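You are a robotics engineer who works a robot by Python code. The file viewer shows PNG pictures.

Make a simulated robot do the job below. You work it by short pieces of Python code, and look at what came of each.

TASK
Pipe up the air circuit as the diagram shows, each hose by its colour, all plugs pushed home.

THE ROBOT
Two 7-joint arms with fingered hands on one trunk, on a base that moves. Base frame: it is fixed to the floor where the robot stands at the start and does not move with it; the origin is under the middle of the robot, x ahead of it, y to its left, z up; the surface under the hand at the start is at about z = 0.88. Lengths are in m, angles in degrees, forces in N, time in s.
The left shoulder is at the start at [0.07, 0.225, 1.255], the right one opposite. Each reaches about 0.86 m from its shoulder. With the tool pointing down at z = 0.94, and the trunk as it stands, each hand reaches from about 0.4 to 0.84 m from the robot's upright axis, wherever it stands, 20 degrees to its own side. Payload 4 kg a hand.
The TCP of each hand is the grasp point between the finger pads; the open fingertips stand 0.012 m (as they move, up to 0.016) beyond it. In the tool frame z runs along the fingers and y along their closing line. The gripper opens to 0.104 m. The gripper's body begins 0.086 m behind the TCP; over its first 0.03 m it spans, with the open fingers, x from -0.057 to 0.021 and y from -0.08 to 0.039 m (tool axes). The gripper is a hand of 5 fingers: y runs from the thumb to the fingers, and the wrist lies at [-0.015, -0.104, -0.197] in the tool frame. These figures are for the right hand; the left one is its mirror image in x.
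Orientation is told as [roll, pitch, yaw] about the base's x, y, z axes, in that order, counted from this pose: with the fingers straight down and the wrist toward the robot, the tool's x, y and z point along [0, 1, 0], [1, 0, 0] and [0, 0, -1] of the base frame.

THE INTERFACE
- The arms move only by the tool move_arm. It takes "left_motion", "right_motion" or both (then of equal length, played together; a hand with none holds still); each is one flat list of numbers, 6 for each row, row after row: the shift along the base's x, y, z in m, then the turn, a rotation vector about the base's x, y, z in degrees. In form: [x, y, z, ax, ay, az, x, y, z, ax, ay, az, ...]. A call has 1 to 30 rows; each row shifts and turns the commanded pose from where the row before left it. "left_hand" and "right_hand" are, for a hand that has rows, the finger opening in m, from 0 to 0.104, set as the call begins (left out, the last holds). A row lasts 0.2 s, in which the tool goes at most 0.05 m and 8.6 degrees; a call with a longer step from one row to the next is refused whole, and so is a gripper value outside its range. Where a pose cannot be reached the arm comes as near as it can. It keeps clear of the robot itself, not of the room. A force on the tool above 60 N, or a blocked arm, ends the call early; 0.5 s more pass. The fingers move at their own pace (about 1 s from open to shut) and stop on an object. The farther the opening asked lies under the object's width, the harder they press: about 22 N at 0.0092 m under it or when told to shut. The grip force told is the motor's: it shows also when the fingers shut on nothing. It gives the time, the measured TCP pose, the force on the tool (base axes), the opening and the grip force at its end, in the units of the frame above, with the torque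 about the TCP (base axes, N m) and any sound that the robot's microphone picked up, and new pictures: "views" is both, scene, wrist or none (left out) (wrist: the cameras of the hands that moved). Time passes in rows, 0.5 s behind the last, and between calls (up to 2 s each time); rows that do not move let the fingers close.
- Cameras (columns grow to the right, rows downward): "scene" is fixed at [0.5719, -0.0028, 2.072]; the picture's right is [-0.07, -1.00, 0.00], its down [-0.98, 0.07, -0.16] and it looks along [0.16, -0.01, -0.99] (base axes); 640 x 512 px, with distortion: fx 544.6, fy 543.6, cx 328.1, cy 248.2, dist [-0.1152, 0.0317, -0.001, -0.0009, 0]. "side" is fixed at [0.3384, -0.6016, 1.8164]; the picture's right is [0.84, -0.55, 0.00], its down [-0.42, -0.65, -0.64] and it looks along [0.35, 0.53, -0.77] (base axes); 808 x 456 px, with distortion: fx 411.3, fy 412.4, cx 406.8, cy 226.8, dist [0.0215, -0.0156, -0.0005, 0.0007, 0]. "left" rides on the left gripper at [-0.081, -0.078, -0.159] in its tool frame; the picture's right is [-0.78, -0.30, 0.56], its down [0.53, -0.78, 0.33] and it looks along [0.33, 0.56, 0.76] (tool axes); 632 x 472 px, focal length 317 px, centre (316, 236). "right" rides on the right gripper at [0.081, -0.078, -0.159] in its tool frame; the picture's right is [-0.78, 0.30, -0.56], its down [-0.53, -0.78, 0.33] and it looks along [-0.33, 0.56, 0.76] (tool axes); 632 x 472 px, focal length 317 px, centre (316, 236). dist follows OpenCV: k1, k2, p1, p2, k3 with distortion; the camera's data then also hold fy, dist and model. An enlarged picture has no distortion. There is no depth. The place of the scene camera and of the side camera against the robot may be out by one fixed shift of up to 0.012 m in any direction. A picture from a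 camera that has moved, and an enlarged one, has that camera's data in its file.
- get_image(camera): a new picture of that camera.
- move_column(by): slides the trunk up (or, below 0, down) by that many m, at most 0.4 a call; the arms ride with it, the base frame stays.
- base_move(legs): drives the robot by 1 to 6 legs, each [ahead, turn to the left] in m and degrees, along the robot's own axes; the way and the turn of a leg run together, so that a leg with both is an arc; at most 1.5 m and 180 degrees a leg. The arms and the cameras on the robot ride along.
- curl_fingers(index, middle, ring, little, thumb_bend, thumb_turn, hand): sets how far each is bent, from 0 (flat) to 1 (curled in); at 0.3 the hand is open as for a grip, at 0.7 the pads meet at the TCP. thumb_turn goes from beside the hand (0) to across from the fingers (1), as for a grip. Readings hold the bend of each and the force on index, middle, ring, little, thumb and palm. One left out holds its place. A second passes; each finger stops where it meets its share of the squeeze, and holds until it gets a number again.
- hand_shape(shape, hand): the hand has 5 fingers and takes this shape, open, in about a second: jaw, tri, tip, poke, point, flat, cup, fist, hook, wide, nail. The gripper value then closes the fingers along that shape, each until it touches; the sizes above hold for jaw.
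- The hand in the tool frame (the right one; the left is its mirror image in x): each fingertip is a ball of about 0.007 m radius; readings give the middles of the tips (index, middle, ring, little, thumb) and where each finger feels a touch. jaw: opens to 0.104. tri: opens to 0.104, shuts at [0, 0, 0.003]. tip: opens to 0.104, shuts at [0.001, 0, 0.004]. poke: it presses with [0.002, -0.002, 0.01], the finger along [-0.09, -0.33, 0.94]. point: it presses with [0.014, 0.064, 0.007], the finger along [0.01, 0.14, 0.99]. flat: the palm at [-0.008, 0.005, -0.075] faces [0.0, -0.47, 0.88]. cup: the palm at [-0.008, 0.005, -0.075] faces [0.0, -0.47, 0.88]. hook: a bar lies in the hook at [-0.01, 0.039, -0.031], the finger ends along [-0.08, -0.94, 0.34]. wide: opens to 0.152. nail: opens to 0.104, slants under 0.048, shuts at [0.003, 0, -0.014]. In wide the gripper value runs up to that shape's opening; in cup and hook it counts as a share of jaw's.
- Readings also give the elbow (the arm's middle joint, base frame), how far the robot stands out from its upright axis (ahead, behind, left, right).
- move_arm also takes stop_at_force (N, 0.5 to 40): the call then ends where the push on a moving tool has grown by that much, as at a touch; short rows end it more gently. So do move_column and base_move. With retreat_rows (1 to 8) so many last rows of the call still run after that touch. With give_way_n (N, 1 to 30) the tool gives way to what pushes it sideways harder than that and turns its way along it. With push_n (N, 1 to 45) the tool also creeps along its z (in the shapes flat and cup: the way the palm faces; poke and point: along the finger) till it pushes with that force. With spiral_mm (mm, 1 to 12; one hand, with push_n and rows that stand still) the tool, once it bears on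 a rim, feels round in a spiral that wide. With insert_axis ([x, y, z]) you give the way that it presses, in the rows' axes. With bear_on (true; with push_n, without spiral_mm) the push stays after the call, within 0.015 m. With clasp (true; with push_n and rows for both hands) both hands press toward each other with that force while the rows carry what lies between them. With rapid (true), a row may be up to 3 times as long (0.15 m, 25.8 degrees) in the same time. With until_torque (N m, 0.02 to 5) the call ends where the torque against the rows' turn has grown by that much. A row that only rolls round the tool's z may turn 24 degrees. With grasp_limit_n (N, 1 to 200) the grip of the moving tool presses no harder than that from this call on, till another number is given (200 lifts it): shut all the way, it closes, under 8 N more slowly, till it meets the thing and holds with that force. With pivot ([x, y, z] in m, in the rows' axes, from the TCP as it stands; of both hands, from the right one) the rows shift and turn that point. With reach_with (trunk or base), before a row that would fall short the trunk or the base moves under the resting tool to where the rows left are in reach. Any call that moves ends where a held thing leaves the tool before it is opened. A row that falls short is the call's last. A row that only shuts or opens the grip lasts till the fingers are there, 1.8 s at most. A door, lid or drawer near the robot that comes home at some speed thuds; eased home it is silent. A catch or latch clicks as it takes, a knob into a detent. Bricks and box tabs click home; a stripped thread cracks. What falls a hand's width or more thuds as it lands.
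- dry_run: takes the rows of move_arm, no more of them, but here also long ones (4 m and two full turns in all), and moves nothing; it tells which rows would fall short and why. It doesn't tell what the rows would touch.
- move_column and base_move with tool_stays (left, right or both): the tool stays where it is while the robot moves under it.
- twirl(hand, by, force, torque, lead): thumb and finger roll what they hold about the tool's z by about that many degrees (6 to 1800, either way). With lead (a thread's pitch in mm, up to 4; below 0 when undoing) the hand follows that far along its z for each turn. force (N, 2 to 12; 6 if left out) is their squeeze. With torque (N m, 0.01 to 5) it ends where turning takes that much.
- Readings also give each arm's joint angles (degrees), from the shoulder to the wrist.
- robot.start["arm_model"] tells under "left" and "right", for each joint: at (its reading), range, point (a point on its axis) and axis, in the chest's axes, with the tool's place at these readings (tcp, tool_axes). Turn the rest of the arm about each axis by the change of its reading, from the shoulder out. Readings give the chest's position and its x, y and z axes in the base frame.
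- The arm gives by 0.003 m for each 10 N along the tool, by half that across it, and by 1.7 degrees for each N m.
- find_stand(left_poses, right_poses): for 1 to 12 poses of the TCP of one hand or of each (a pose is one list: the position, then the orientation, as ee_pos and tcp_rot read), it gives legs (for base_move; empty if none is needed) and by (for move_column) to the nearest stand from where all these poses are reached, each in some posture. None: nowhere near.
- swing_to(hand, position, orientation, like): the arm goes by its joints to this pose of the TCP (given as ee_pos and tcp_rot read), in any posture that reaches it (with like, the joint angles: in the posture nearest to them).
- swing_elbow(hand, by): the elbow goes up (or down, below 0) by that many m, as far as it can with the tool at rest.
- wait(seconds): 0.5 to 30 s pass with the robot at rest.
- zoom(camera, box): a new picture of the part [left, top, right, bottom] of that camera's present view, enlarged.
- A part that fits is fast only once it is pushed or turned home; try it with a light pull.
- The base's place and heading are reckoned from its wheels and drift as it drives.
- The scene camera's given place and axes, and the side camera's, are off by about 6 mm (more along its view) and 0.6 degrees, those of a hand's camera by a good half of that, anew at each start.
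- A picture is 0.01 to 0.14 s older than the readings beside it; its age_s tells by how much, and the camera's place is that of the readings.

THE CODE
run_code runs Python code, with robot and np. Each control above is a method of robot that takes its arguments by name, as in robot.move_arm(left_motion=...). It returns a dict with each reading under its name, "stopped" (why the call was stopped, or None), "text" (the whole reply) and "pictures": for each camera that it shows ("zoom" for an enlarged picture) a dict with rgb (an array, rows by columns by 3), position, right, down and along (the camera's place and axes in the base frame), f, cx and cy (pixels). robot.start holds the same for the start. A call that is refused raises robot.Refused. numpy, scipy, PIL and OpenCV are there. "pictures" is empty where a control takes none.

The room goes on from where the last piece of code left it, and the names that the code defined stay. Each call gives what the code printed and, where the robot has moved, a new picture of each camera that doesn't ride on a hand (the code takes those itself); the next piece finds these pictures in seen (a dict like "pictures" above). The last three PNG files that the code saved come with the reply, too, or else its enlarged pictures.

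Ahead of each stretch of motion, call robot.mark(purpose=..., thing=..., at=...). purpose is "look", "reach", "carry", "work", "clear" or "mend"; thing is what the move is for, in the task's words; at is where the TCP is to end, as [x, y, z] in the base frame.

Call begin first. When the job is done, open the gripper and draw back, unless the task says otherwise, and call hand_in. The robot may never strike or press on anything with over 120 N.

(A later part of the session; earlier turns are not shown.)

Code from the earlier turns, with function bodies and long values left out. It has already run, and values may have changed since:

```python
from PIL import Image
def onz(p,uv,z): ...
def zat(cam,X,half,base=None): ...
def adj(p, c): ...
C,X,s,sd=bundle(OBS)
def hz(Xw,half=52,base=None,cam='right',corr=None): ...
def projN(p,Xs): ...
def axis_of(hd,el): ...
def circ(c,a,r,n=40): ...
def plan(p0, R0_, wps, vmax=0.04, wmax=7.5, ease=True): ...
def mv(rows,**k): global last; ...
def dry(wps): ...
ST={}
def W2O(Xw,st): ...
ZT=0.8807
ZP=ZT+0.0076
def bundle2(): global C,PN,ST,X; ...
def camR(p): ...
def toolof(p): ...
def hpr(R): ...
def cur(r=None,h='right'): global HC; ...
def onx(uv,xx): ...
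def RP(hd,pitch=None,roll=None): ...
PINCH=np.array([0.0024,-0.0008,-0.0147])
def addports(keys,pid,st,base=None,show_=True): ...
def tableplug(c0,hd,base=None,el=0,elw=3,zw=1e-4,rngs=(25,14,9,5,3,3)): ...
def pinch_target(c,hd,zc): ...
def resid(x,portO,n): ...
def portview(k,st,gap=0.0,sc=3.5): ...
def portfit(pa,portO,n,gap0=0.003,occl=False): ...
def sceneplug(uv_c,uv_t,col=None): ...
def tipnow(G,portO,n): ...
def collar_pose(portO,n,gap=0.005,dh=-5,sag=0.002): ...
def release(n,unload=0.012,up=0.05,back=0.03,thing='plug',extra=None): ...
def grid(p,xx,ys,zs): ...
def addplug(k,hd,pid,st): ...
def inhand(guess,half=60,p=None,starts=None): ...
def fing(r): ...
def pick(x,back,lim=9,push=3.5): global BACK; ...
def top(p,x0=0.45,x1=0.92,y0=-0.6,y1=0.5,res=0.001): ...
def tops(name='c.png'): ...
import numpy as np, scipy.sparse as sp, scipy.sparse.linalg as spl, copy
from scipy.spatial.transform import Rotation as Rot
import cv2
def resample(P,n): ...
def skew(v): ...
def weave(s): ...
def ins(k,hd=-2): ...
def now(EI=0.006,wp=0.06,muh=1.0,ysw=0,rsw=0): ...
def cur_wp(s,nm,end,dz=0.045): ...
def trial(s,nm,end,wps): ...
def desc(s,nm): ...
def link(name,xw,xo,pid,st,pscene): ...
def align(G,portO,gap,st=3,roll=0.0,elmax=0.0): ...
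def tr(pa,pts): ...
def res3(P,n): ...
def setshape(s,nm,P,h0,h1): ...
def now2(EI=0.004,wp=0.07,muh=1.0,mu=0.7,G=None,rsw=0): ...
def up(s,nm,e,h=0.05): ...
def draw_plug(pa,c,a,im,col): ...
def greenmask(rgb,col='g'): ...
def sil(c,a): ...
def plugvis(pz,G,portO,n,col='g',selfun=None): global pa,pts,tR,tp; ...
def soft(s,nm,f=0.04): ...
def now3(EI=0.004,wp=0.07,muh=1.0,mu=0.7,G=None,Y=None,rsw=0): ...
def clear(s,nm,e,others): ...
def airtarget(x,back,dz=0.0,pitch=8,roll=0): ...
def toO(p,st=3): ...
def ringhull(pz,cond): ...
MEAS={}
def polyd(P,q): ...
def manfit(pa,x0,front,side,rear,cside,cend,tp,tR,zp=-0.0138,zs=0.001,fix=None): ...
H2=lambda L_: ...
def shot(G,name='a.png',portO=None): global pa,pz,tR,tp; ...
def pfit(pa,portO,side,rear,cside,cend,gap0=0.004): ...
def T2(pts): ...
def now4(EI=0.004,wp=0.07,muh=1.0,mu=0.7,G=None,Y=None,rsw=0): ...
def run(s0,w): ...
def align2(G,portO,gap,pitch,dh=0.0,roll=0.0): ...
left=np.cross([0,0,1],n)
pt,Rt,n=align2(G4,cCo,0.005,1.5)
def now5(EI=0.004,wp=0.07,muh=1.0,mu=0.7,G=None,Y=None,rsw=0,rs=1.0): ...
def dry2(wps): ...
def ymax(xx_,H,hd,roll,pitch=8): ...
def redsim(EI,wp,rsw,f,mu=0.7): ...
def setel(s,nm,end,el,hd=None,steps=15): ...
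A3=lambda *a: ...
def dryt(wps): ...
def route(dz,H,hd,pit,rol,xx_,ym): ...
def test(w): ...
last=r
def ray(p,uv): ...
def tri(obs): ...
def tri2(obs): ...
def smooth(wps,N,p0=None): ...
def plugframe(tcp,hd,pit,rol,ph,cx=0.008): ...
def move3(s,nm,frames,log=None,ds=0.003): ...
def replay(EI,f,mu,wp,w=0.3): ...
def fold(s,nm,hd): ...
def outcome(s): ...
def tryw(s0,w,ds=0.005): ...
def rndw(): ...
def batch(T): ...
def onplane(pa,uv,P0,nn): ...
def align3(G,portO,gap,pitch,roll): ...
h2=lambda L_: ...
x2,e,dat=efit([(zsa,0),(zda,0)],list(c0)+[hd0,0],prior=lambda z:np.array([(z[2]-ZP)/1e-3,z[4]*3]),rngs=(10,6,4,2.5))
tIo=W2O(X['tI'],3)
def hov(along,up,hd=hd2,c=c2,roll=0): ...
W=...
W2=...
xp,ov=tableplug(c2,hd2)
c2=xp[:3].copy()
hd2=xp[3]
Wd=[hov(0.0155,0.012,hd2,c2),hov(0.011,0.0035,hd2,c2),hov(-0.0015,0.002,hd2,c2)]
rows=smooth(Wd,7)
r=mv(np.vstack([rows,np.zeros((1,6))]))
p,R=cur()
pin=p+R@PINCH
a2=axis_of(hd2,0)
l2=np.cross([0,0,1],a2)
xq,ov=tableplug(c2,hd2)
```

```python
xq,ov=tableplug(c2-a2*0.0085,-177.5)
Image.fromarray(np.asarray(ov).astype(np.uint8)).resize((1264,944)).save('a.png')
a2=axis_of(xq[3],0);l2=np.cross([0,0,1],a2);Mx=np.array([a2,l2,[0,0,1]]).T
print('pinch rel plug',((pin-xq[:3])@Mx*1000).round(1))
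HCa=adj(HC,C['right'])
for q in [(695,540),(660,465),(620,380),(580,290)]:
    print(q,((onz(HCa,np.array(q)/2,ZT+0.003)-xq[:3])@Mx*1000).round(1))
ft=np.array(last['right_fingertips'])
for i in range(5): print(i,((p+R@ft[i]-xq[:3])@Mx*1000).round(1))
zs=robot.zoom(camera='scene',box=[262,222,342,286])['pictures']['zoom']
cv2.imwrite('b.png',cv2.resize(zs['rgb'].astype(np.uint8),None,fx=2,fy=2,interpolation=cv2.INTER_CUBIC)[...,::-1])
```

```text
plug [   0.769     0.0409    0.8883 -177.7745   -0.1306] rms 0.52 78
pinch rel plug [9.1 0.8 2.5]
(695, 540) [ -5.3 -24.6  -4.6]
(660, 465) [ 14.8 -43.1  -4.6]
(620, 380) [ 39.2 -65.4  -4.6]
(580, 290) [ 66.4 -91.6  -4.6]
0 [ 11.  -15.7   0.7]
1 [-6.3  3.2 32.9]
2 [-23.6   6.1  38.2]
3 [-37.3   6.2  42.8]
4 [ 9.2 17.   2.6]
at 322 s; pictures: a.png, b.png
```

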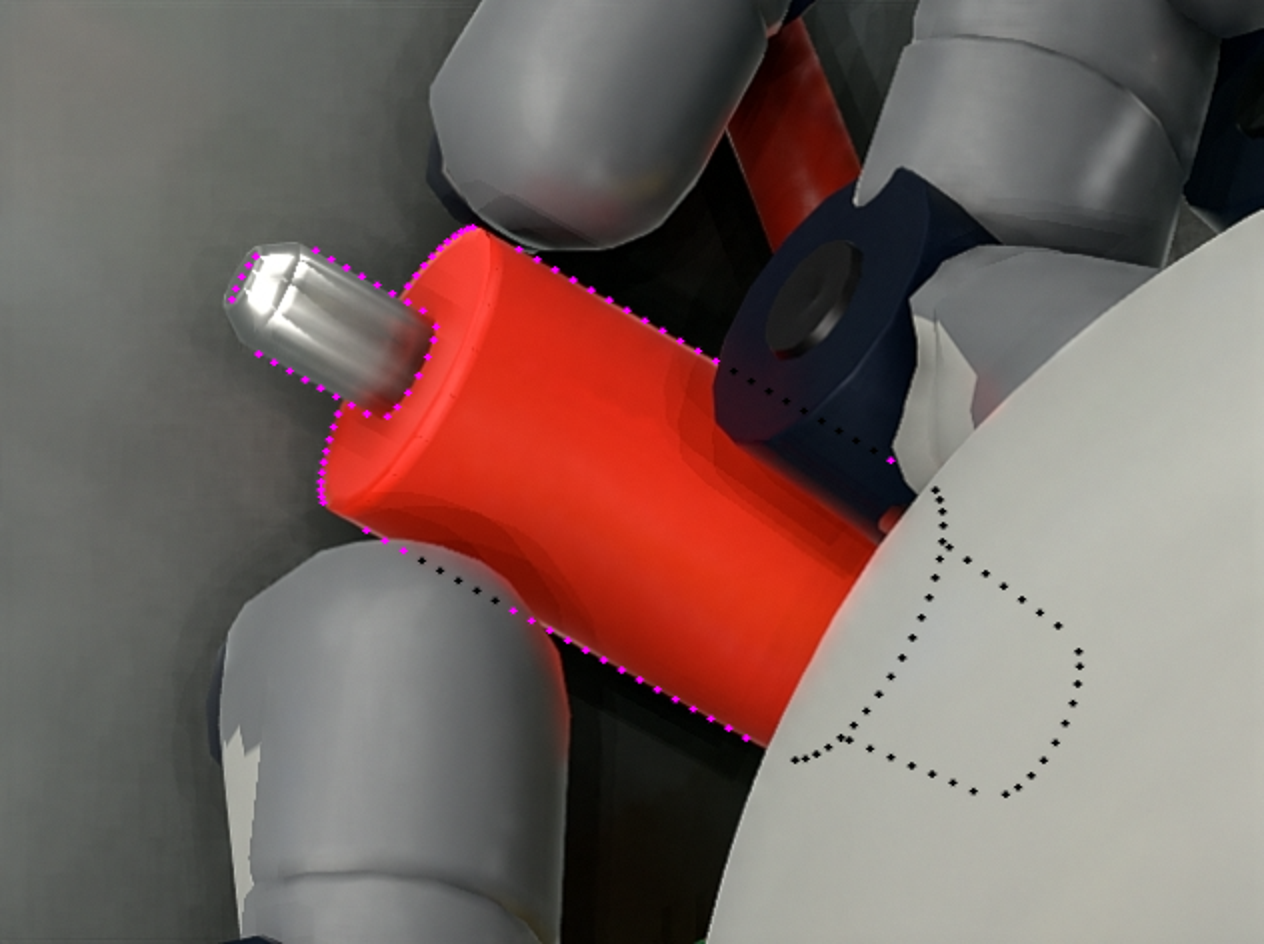

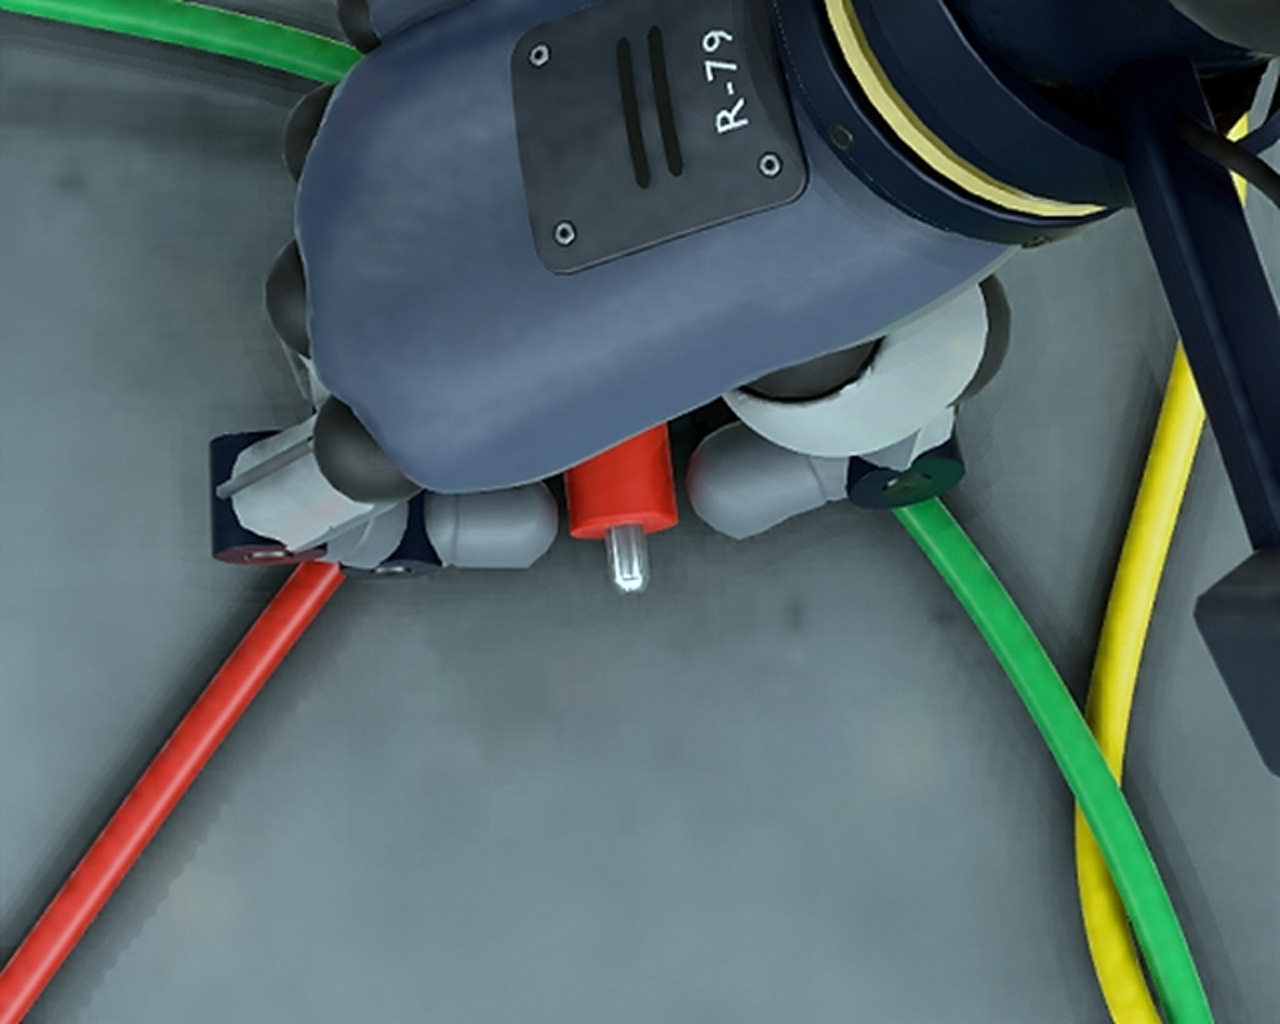

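```python
c2=xq[:3].copy();hd2=xq[3]
def hv(along,up,lf=0.0003,pitch=6,roll=5):
    Rh=RP(hd2,pitch,roll);return (np.array([c2[0],c2[1],ZP+up])+along*a2+lf*l2-Rh@PINCH,Rh)
robot.mark(purpose='reach',thing='free red plug',at=[float(v) for v in hv(-0.002,0.001)[0]])
Wd=[hv(0.008,0.009,pitch=7,roll=2),hv(-0.002,0.009),hv(-0.003,0.002)]
rows=smooth(Wd,6)
r=mv(np.vstack([rows,np.zeros((1,6))]));fing(r)
p,R=cur();pin=p+R@PINCH
xq,ov=tableplug(c2,hd2,elw=0.1,zw=1e-3)
Image.fromarray(np.asarray(ov).astype(np.uint8)).resize((1264,944)).save('a.png')
print('pinch rel plug',((pin-xq[:3])@Mx*1000).round(1))
ft=np.array(last['right_fingertips'])
for i in (0,4): print(i,((p+R@ft[i]-xq[:3])@Mx*1000).round(1))
```

```text
max step 0.008 m 2.2 deg
t 323.6 stopped None pos [0.7746 0.0416 0.8767] head -177.7 pitch 5.9 roll 5.0 F [0.1, 1.2, 1.2] T [-0.04, -0.03, -0.04] gap 0.0171 grip 0.1 ff [0.0, 0.0, 0.1, 0.0, 0.0, 0.0]
   q [41.9, 59.3, -80.4, 82.4, -57.8, 45.6, 93.1] elbow [0.6074, -0.2199, 1.2436] chest [0.3154, 0.227, 1.3793]
   >> right joints allow a turn about the tool's z of: [30.0, -250.0]
   tips [0.0036, 0.0157, -0.0128] [0.0029, -0.0162, -0.0153] touch None meanF None
plug [   0.7717    0.0407    0.887  -177.7313    2.9344] rms 0.52 121
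pinch rel plug [-2.2  1.4  4.5]
0 [ -0.9 -15.2   4.2]
4 [-1.6 16.8  3.8]
at 324 s; pictures: scene, side, a.png
```

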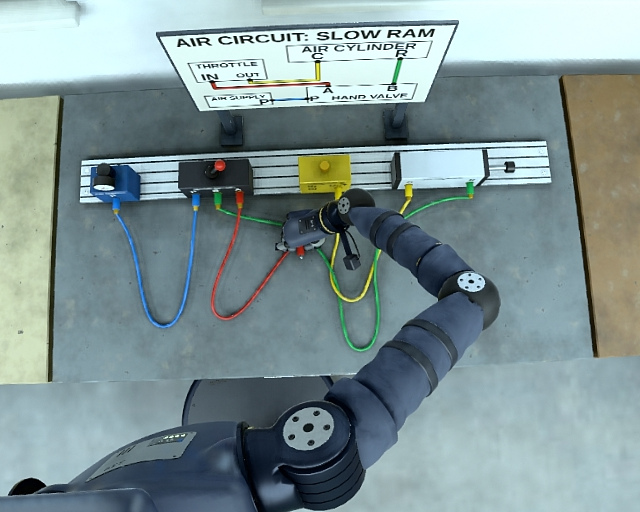

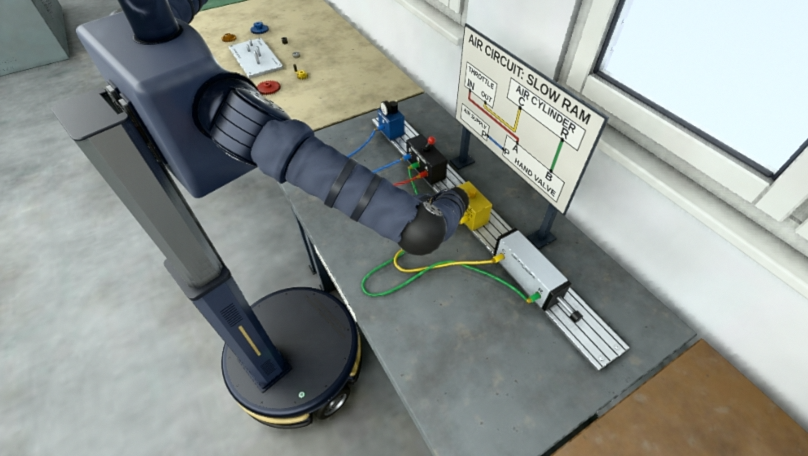

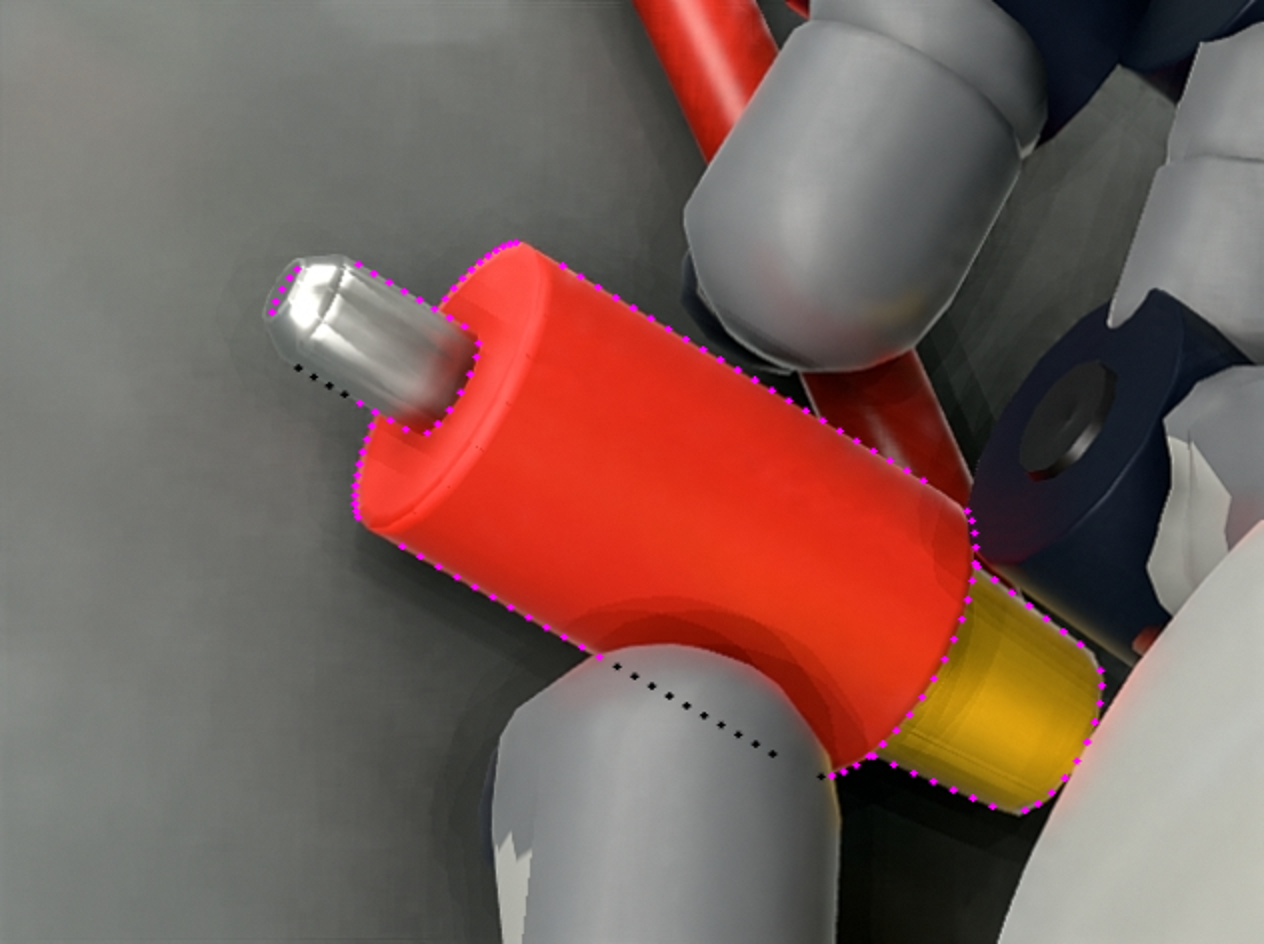

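```python
r=mv([list(-l2*0.0007+[0,0,-0.002])+[0,0,0]]+[[0]*6]*2,push_n=3.5);fing(r)
p,R=cur();print('pinch rel plug',((p+R@PINCH-[xq[0],xq[1],ZP])@Mx*1000).round(1))
r=mv([[0]*6]*4,push_n=3.5,right_hand=0.0,grasp_limit_n=11);fing(r)
a0=np.array([np.cos(np.radians(4)),0,np.sin(np.radians(4))])
G5,ov,xx=inhand((PINCH+a0*0.002,a0));print(xx)
Image.fromarray(np.asarray(ov).astype(np.uint8)).resize((1264,944)).save('a.png')
```

```text
t 324.4 stopped None pos [0.7741 0.0424 0.8765] head -177.8 pitch 5.8 roll 4.8 F [-0.8, -0.7, 3.5] T [-0.09, 0.02, -0.04] gap 0.0174 grip 0.1 ff [0.1, 0.1, 0.0, 0.1, 0.0, 0.0]
   q [42.0, 59.2, -80.5, 82.5, -58.1, 45.4, 93.4] elbow [0.6078, -0.2223, 1.2429] chest [0.3154, 0.2271, 1.3793]
   >> right joints allow a turn about the tool's z of: [30.0, -250.0]
   tips [0.0031, 0.0161, -0.0139] [0.0025, -0.0157, -0.0154] touch None meanF [-0.86, -0.32, 4.42]
pinch rel plug [-1.7 -0.3  3.1]
t 326.1 stopped None pos [0.7759 0.0421 0.8768] head -177.8 pitch 5.8 roll 5.0 F [0.2, 0.0, 2.2] T [-0.02, 0.03, -0.03] gap 0.0104 grip 11.1 ff [8.3, 0.0, 0.1, 0.0, 9.2, 0.1]
   q [41.9, 59.1, -80.3, 82.2, -57.8, 45.6, 93.0] elbow [0.6078, -0.2223, 1.2429] chest [0.3155, 0.2269, 1.3793]
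   >> right joints allow a turn about the tool's z of: [30.0, -250.0]
   tips [0.004, 0.011, -0.0139] [0.0034, -0.0125, -0.0157] touch [[0.0054, 0.0071, -0.014], None, None, None, [0.0025, -0.0081, -0.0147]] meanF [0.15, -0.3, 2.85]
in hand c [  3.96   0.   -13.54] at pinch [  3.   -0.1 -13.4] ym -0.3 axis yaw 6.9 pitch -10.1 world hd 176.1 el 16.3 rms 0.39 93
[  0.7725   0.0414   0.8898 176.1286  16.2925]
at 327 s; pictures: scene, side, a.png
```

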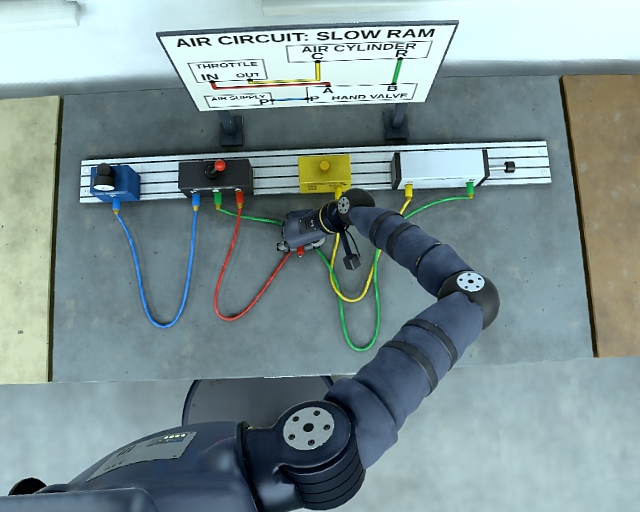

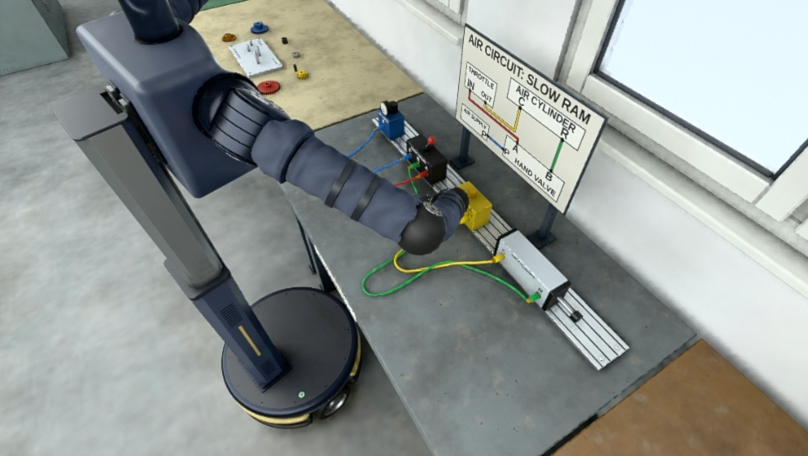

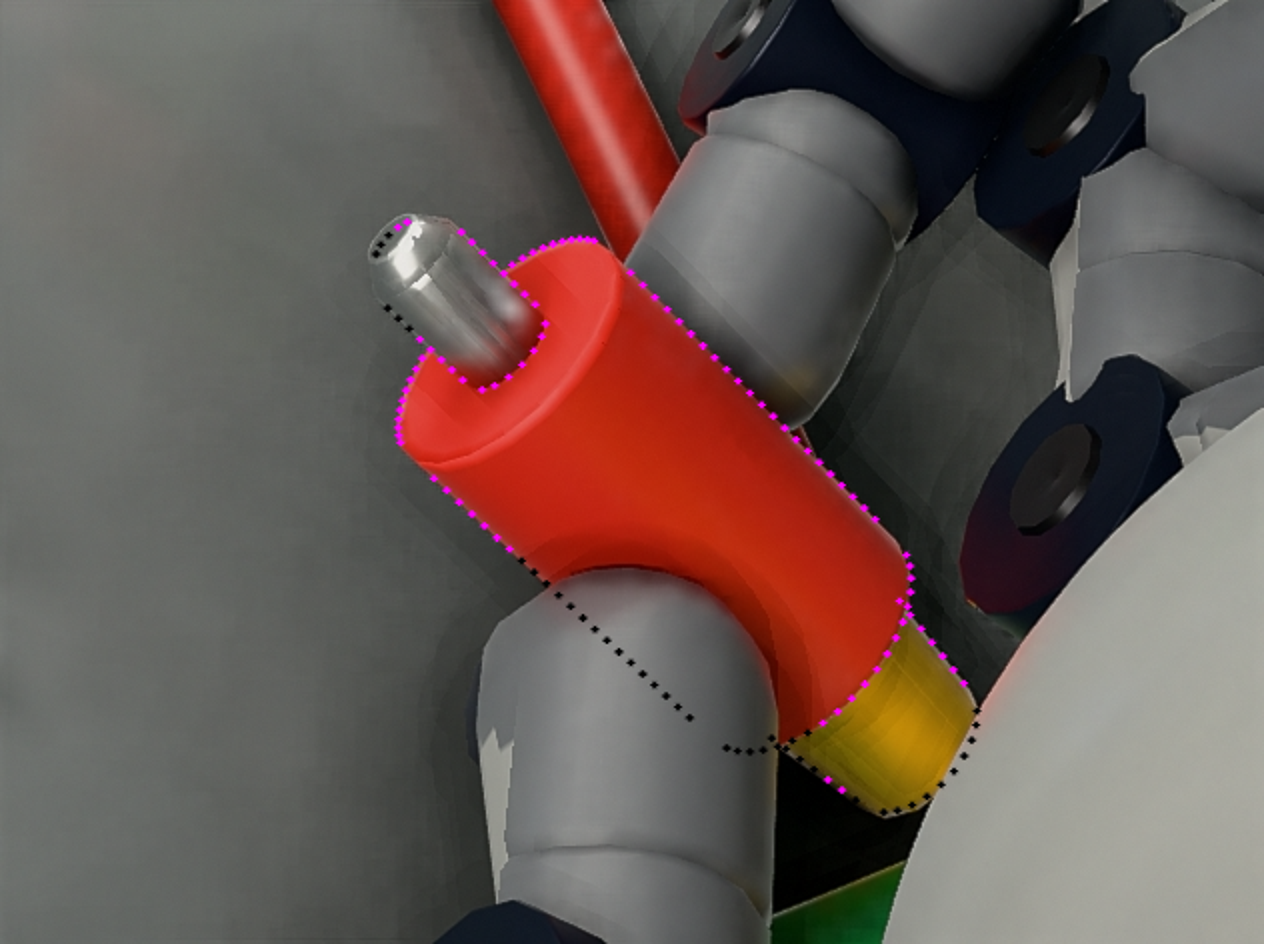

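```python
p,R=cur();pin=p+R@PINCH;h0,p0_,r0_=hpr(R)
robot.mark(purpose='carry',thing='red plug to throttle port IN',at=[0.80,0.006,0.925])
def at_(dal,dz,pit,hd=h0,roll=r0_):
    Rh=RP(hd,pit,roll);return (pin+dal*a2+[0,0,dz]-Rh@PINCH,Rh)
Wl=[at_(0.003,0,p0_+4),at_(0.008,0,p0_+10),at_(0.014,0,p0_+15),at_(0.020,0.0005,p0_+17),at_(0.028,0.006,p0_+16,h0+2),at_(0.034,0.018,p0_+12,h0+7)]
print(test(Wl))
rows=[];a=(p,R)
for b in Wl:
    rows.append(np.concatenate([b[0]-a[0],np.degrees(Rot.from_matrix(b[1]@a[1].T).as_rotvec())]));a=b
print(np.round(rows,4))
r=mv(rows);fing(r)
G5,ov,xx=inhand((PINCH+a0*0.002,a0));print(xx)
Image.fromarray(np.asarray(ov).astype(np.uint8)).resize((1264,944)).save('a.png')
Image.fromarray(HC['rgb'].astype(np.uint8)).resize((1264,944)).save('b.png')
```

```text
ok
[[-0.004  -0.0002 -0.     -0.1859  3.9954  0.0027]
 [-0.0065 -0.0003  0.0001 -0.2397  5.9952  0.    ]
 [-0.0073 -0.0003  0.0002 -0.1998  4.996  -0.    ]
 [-0.0065 -0.0003  0.0006 -0.0799  1.9984  0.    ]
 [-0.0078 -0.0004  0.0054  0.0574 -0.9984  1.9999]
 [-0.0051 -0.0004  0.0118  0.4731 -3.9732  4.998 ]]
t 329.5 stopped None pos [0.7384 0.0406 0.8941] head -171.0 pitch 17.6 roll 4.5 F [0.0, 0.1, 0.1] T [0.03, 0.01, 0.03] gap 0.0098 grip 11.3 ff [9.4, 0.1, 0.0, 0.0, 9.4, 0.0]
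   q [45.4, 57.5, -82.9, 80.7, -57.3, 59.5, 97.2] elbow [0.6176, -0.2115, 1.2454] chest [0.3153, 0.227, 1.3793]
   >> right joints allow a turn about the tool's z of: [40.0, -300.0]
   tips [0.004, 0.011, -0.0139] [0.0034, -0.0125, -0.0157] touch [[0.0046, 0.0066, -0.0136], None, None, None, [0.0018, -0.0076, -0.0153]] meanF None
in hand c [  3.45   0.19 -13.45] at pinch [  3.    0.2 -13.4] ym -0.3 axis yaw 1.3 pitch -6.9 world hd -171.7 el 24.6 rms 0.45 93
[   0.7372    0.0384    0.9079 -171.652    24.6428]
at 330 s; pictures: scene, side, a.png, b.png
```

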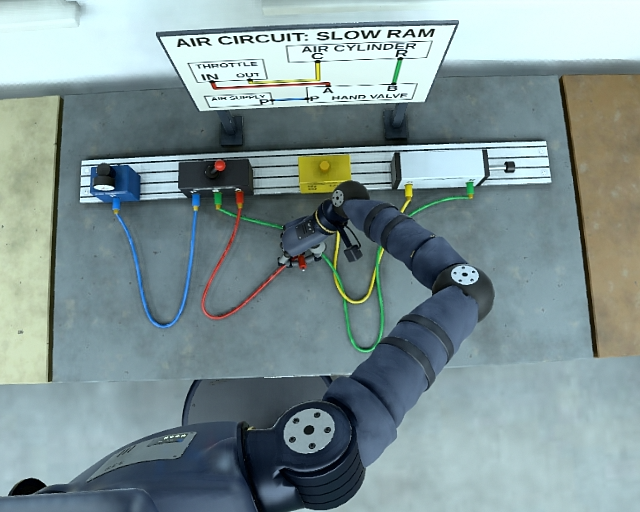

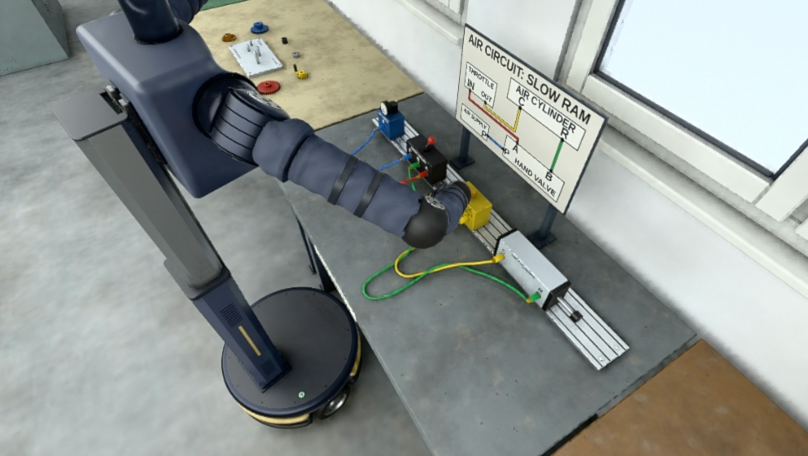

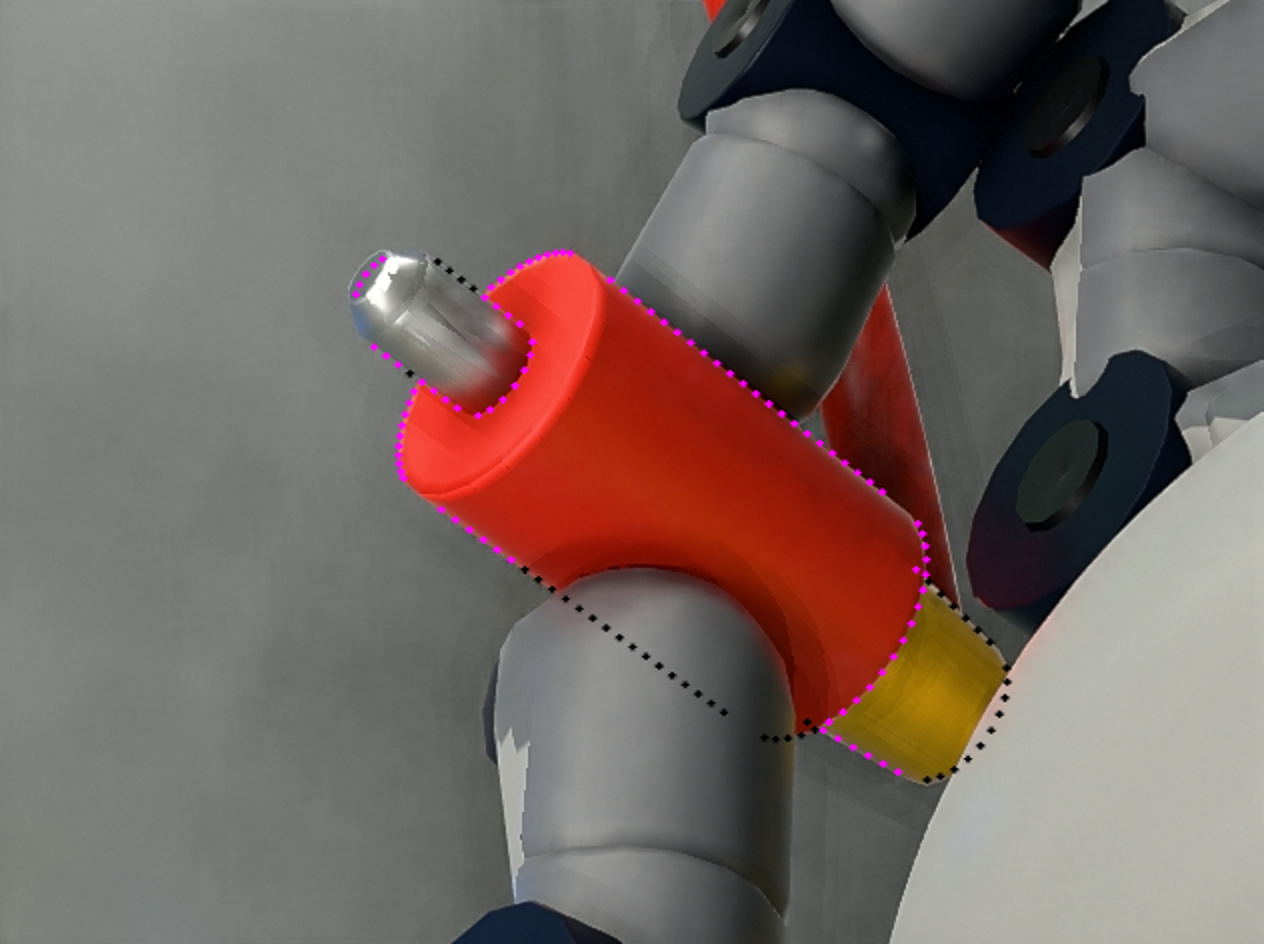

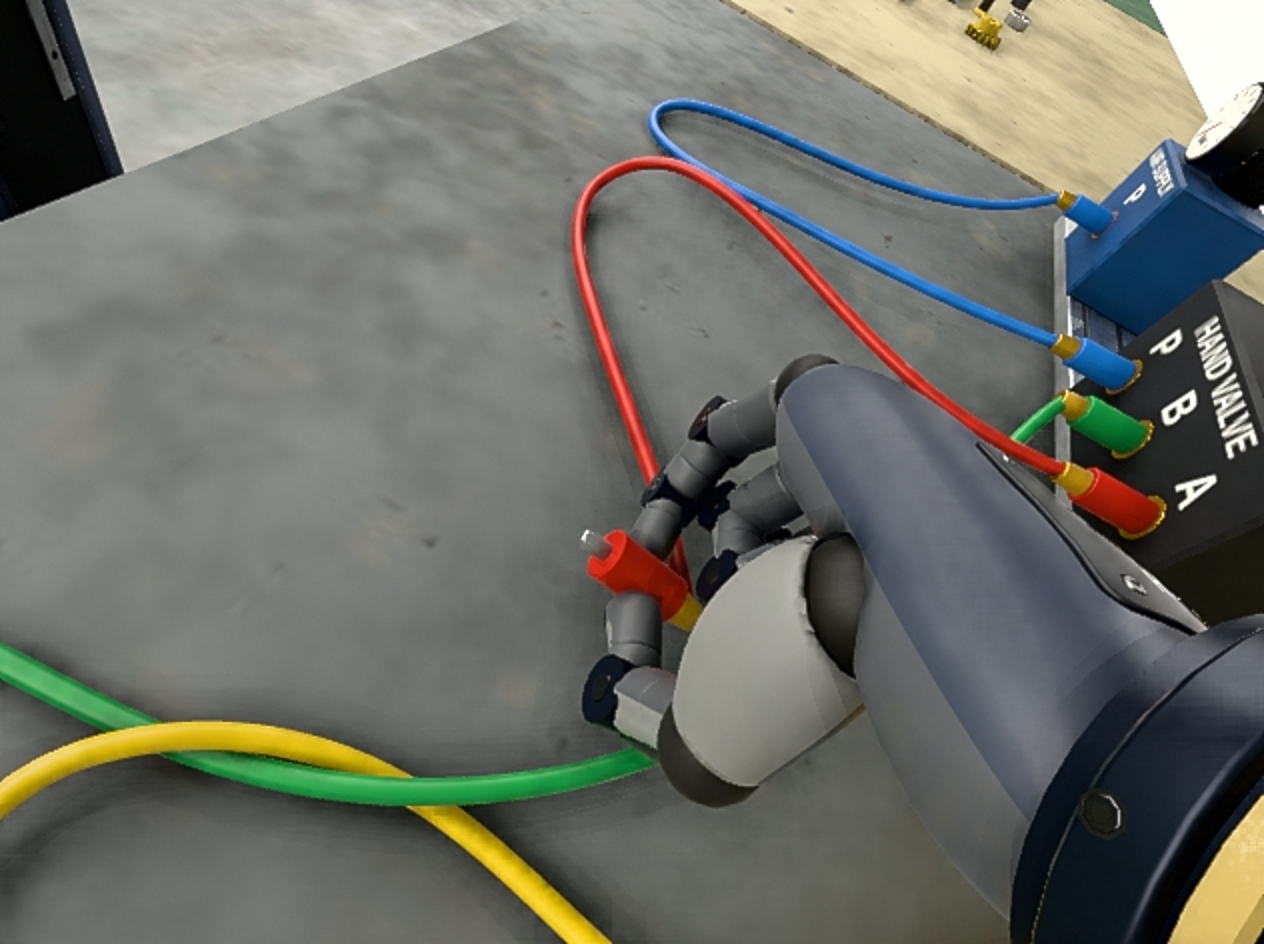

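```python
tIo=np.array(MEAS['tI'])
pt,Rt=align3(G5,tIo+[0,0,0.003],0.065,4,0)
def pw(x,y,z,hd,pit=8,roll=0):
    Rh=RP(hd,pit,roll);return (np.array([x,y,z])-Rh@PINCH,Rh)
Wc=[pw(0.735,0.034,0.935,-148,12,3),pw(0.748,0.024,0.955,-100),pw(0.776,0.013,0.95,-42),(pt,Rt)]
print(test(Wc))
robot.mark(purpose='carry',thing='red plug to throttle port IN',at=[float(v) for v in pt])
rows=plan(*cur(),Wc,0.04,7.8);print(len(rows))
r=mv(rows);fing(r)
G5,ov,xx=inhand(G5);print(xx)
Image.fromarray(np.asarray(ov).astype(np.uint8)).save('a.png')
Image.fromarray(HC['rgb'].astype(np.uint8)).resize((1264,944)).save('b.png')
pzz=hz(tIo,half=40,base=HC);paa=adj(pzz,C['right'])
im=np.ascontiguousarray(pzz['rgb'].astype(np.uint8)).copy()
cv2.polylines(im,[np.round(projN(paa,circ(tIo,n,0.00935))*8).astype(np.int32)],True,(255,0,255),1,cv2.LINE_AA,3)
cv2.polylines(im,[np.round(projN(paa,circ(tIo,n,0.003))*8).astype(np.int32)],True,(255,0,255),1,cv2.LINE_AA,3)
Image.fromarray(im).resize((1264,944)).save('c.png')
```

```text
hand heading -0.7 plug el 10.9
ok
24
t 334.7 stopped None pos [0.8039 0.0084 0.9089] head -0.7 pitch 4.1 roll -0.1 F [-0.6, -0.5, 0.0] T [0.0, -0.04, 0.0] gap 0.0097 grip 10.9 ff [9.3, 0.0, 0.0, 0.0, 9.3, 0.0]
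   q [69.6, 41.3, -113.7, 97.5, -123.8, 92.7, -7.1] elbow [0.7033, -0.1321, 1.283] chest [0.3158, 0.2268, 1.3797]
   >> right joints allow a turn about the tool's z of: [200.0, -60.0]
   tips [0.004, 0.011, -0.0139] [0.0034, -0.0125, -0.0157] touch [[0.0041, 0.0068, -0.0136], None, None, None, [0.0034, -0.008, -0.0143]] meanF None
in hand c [  3.48   0.23 -13.25] at pinch [  3.    0.2 -13.2] ym -0.3 axis yaw 1.3 pitch -7.1 world hd -2.1 el 11.2 rms 0.46 93
[ 0.8045  0.009   0.9224 -2.0513 11.1834]
at 335 s; pictures: scene, side, a.png, b.png, c.png
```

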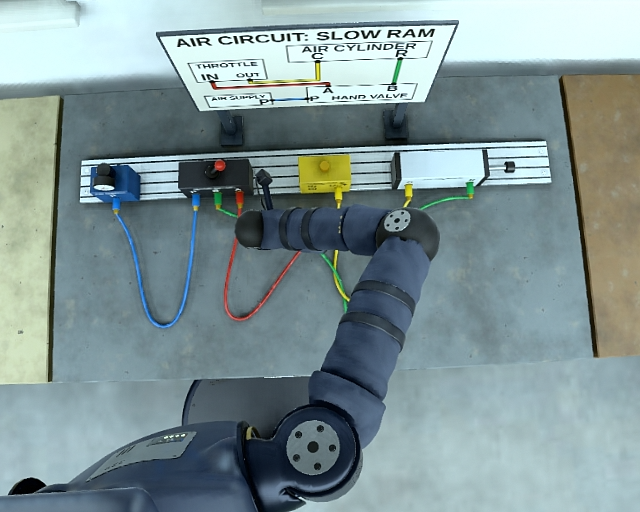

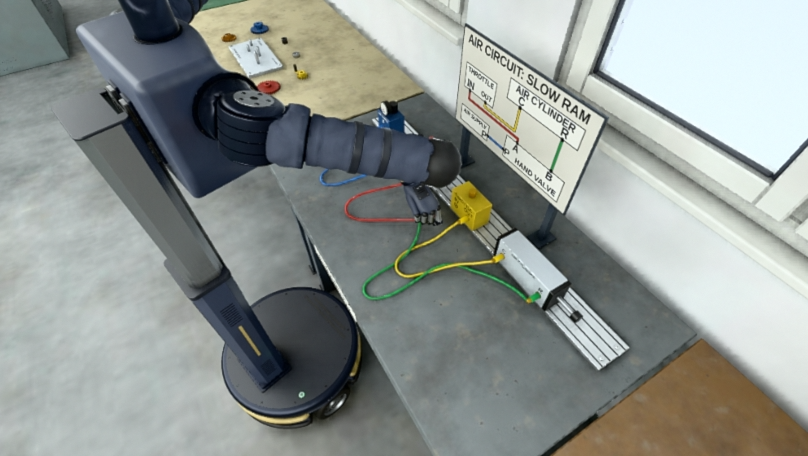

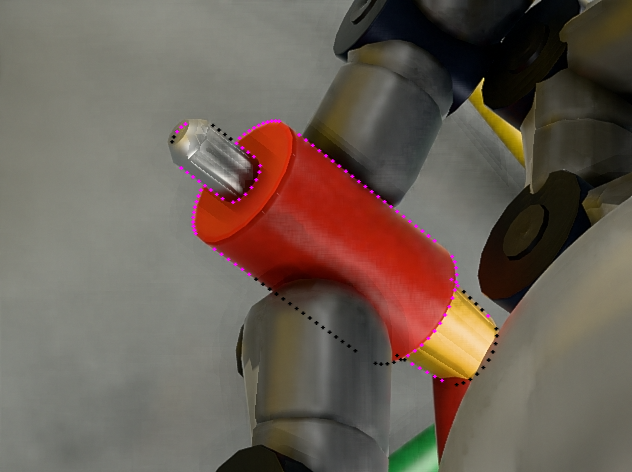

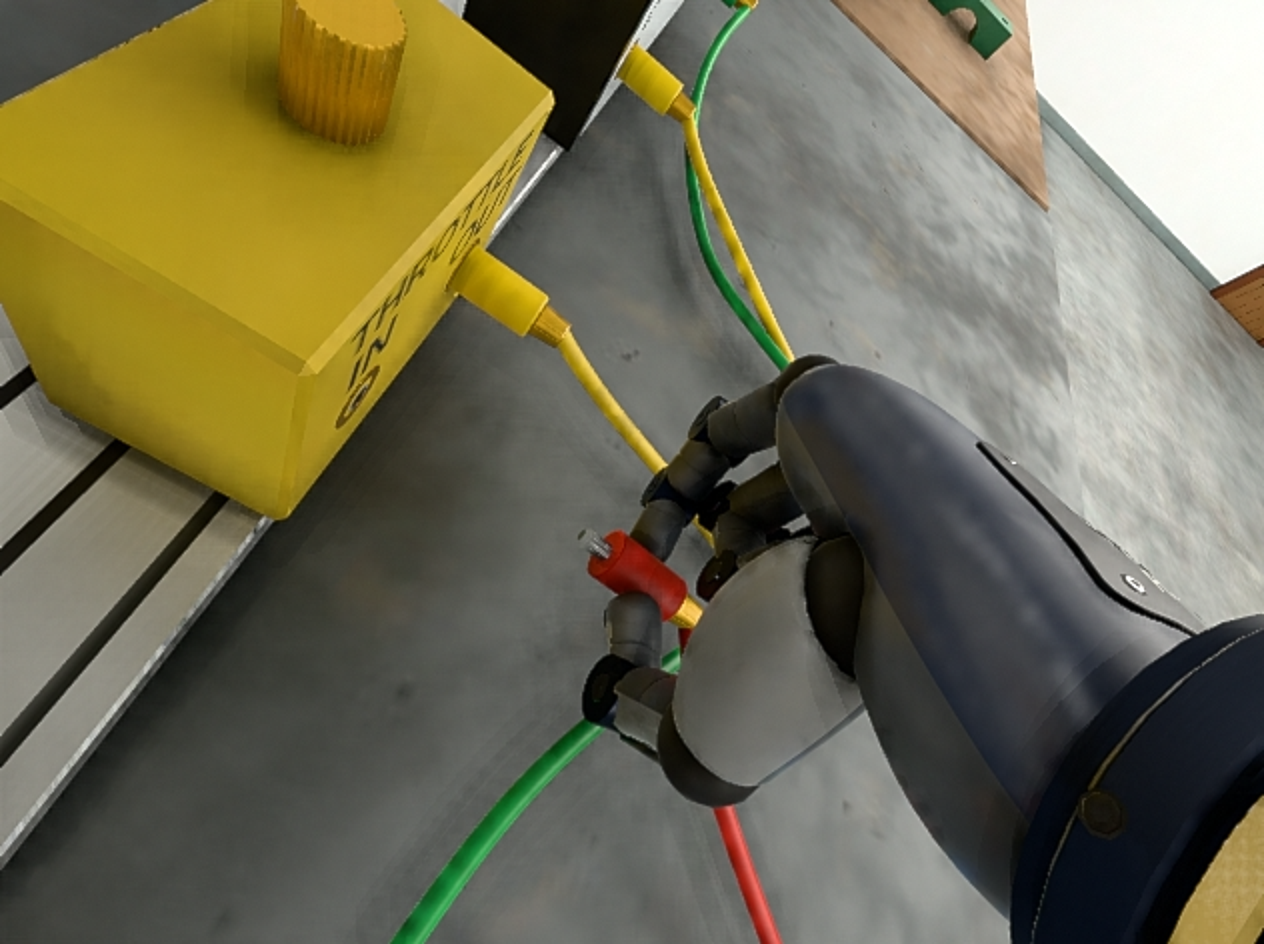

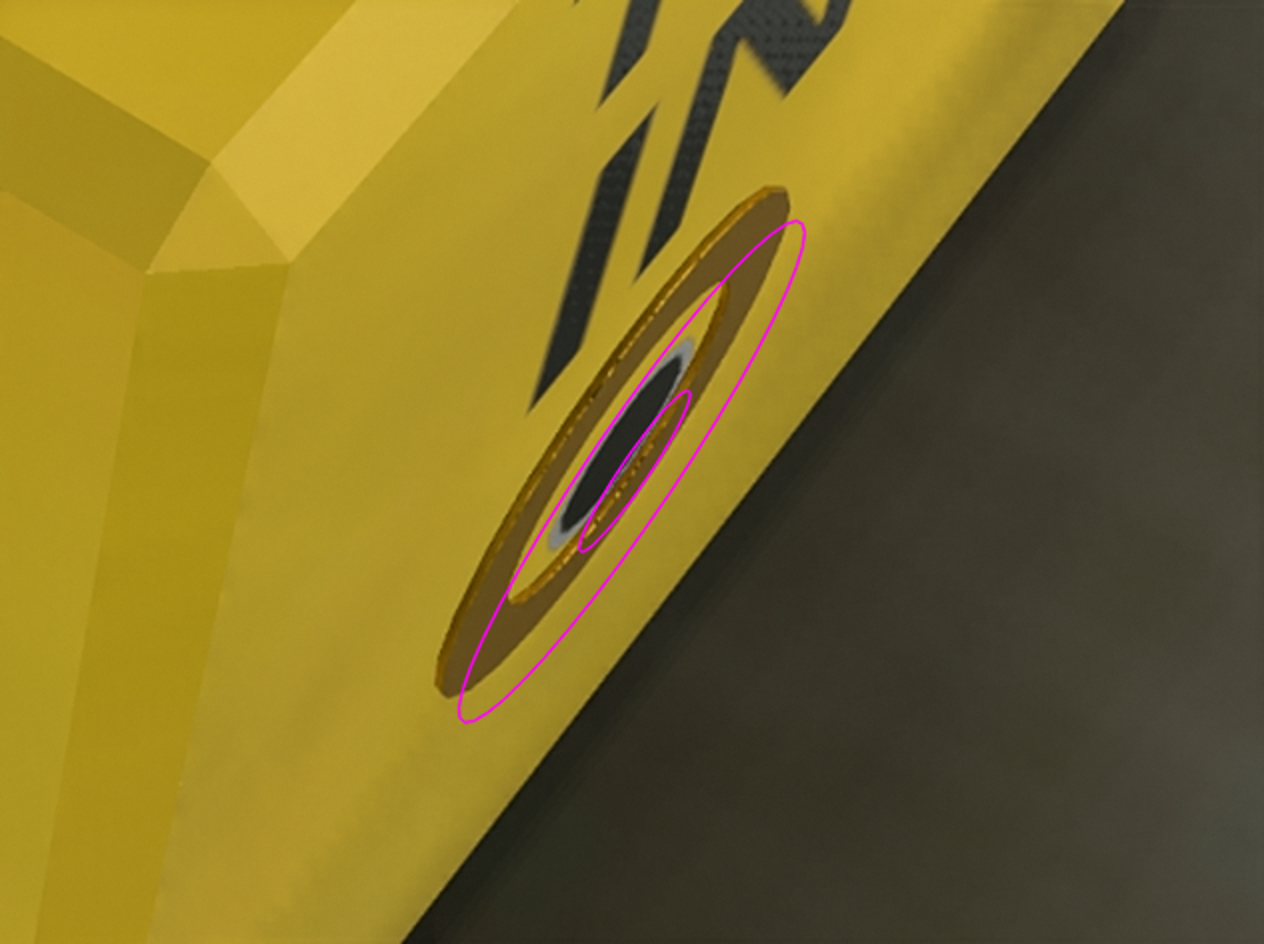

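```python
uv,hull=ringhull(pzz,lambda r,g,b:(r>g*1.24)&(g>b*1.8));print(uv*2)
for q in (uv,np.array([613,441])/2-0.25,np.array([622,444])/2-0.25):
    P_=onz(paa,q,0.9255);print(P_.round(4),((P_-tIo)@np.array([n,left,[0,0,1]]).T*1000).round(1),'vs pred',((P_-W2O(X['tI'],3))@np.array([n,left,[0,0,1]]).T*1000).round(1))
o_,d_=ray(paa,uv);print('ray dir',d_/np.linalg.norm(d_))
tipnow(G5,tIo,n);print(MEAS.keys(),{k:((np.array(v)-W2O(X[k],3))*1000).round(1) for k,v in MEAS.items() if k in X})
```

```text
[611.1421 439.5427]
[0.8928 0.0045 0.9255] [ 1.1 -0.5 -0. ] vs pred [-0.  -0.7 -0. ]
[0.8928 0.0045 0.9255] [ 1.  -0.5 -0. ] vs pred [-0.1 -0.7 -0. ]
[0.8925 0.0045 0.9255] [ 0.8 -0.6 -0. ] vs pred [-0.3 -0.8 -0. ]
ray dir [ 0.1229 -0.479  -0.8692]
tip (if unslipped) along -66.1 left 0.8 up 1.1
dict_keys(['tO', 'tI', 'cC', 'vA']) {'tO': array([-1.1, -0.5,  0. ]), 'tI': array([-1.1, -0.2,  0. ]), 'cC': array([-1.3, -1.5,  0. ]), 'vA': array([ 0. , -0.9,  0. ])}
at 335 s; pictures: none, as the robot has not moved
```

```python
tIo=np.array([0.8927,0.0046,0.9255]);MEAS['tI']=tIo
pt,Rt=align3(G5,tIo+[0,0,0.0005],0.005,-1,0)
r=mv(np.vstack([smooth([(pt,Rt)],5),np.zeros((1,6))]));fing(r)
tipnow(G5,tIo,n);shot(G5,portO=tIo)
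Image.fromarray(HC['rgb'].astype(np.uint8)).resize((1264,944)).save('b.png')
zd=zat('side',X['tI']+[-0.01,0,0.01],40)
cv2.imwrite('c.png',cv2.resize(zd['rgb'].astype(np.uint8),None,fx=1.6,fy=1.6,interpolation=cv2.INTER_CUBIC)[...,::-1])
```

```text
hand heading -0.7 plug el 6.1
max step 0.022 m 1.8 deg
t 336.3 stopped None pos [0.8654 0.0061 0.9113] head -0.5 pitch -0.7 roll 0.2 F [-0.6, -0.3, 0.8] T [0.04, 0.0, -0.02] gap 0.0097 grip 11.4 ff [9.2, 0.0, 0.0, 0.0, 9.3, 0.0]
   q [71.2, 36.7, -111.3, 81.4, -117.6, 90.5, -22.4] elbow [0.72, -0.1092, 1.281] chest [0.3158, 0.2268, 1.3797]
   >> right joints allow a turn about the tool's z of: [210.0, -140.0]
   tips [0.004, 0.011, -0.0139] [0.0034, -0.0125, -0.0157] touch [[0.0041, 0.0069, -0.0144], None, None, None, [0.003, -0.0076, -0.0151]] meanF None
tip (if unslipped) along -5.3 left -0.7 up 1.7
at 336 s; pictures: scene, side, a.png, b.png, c.png
```

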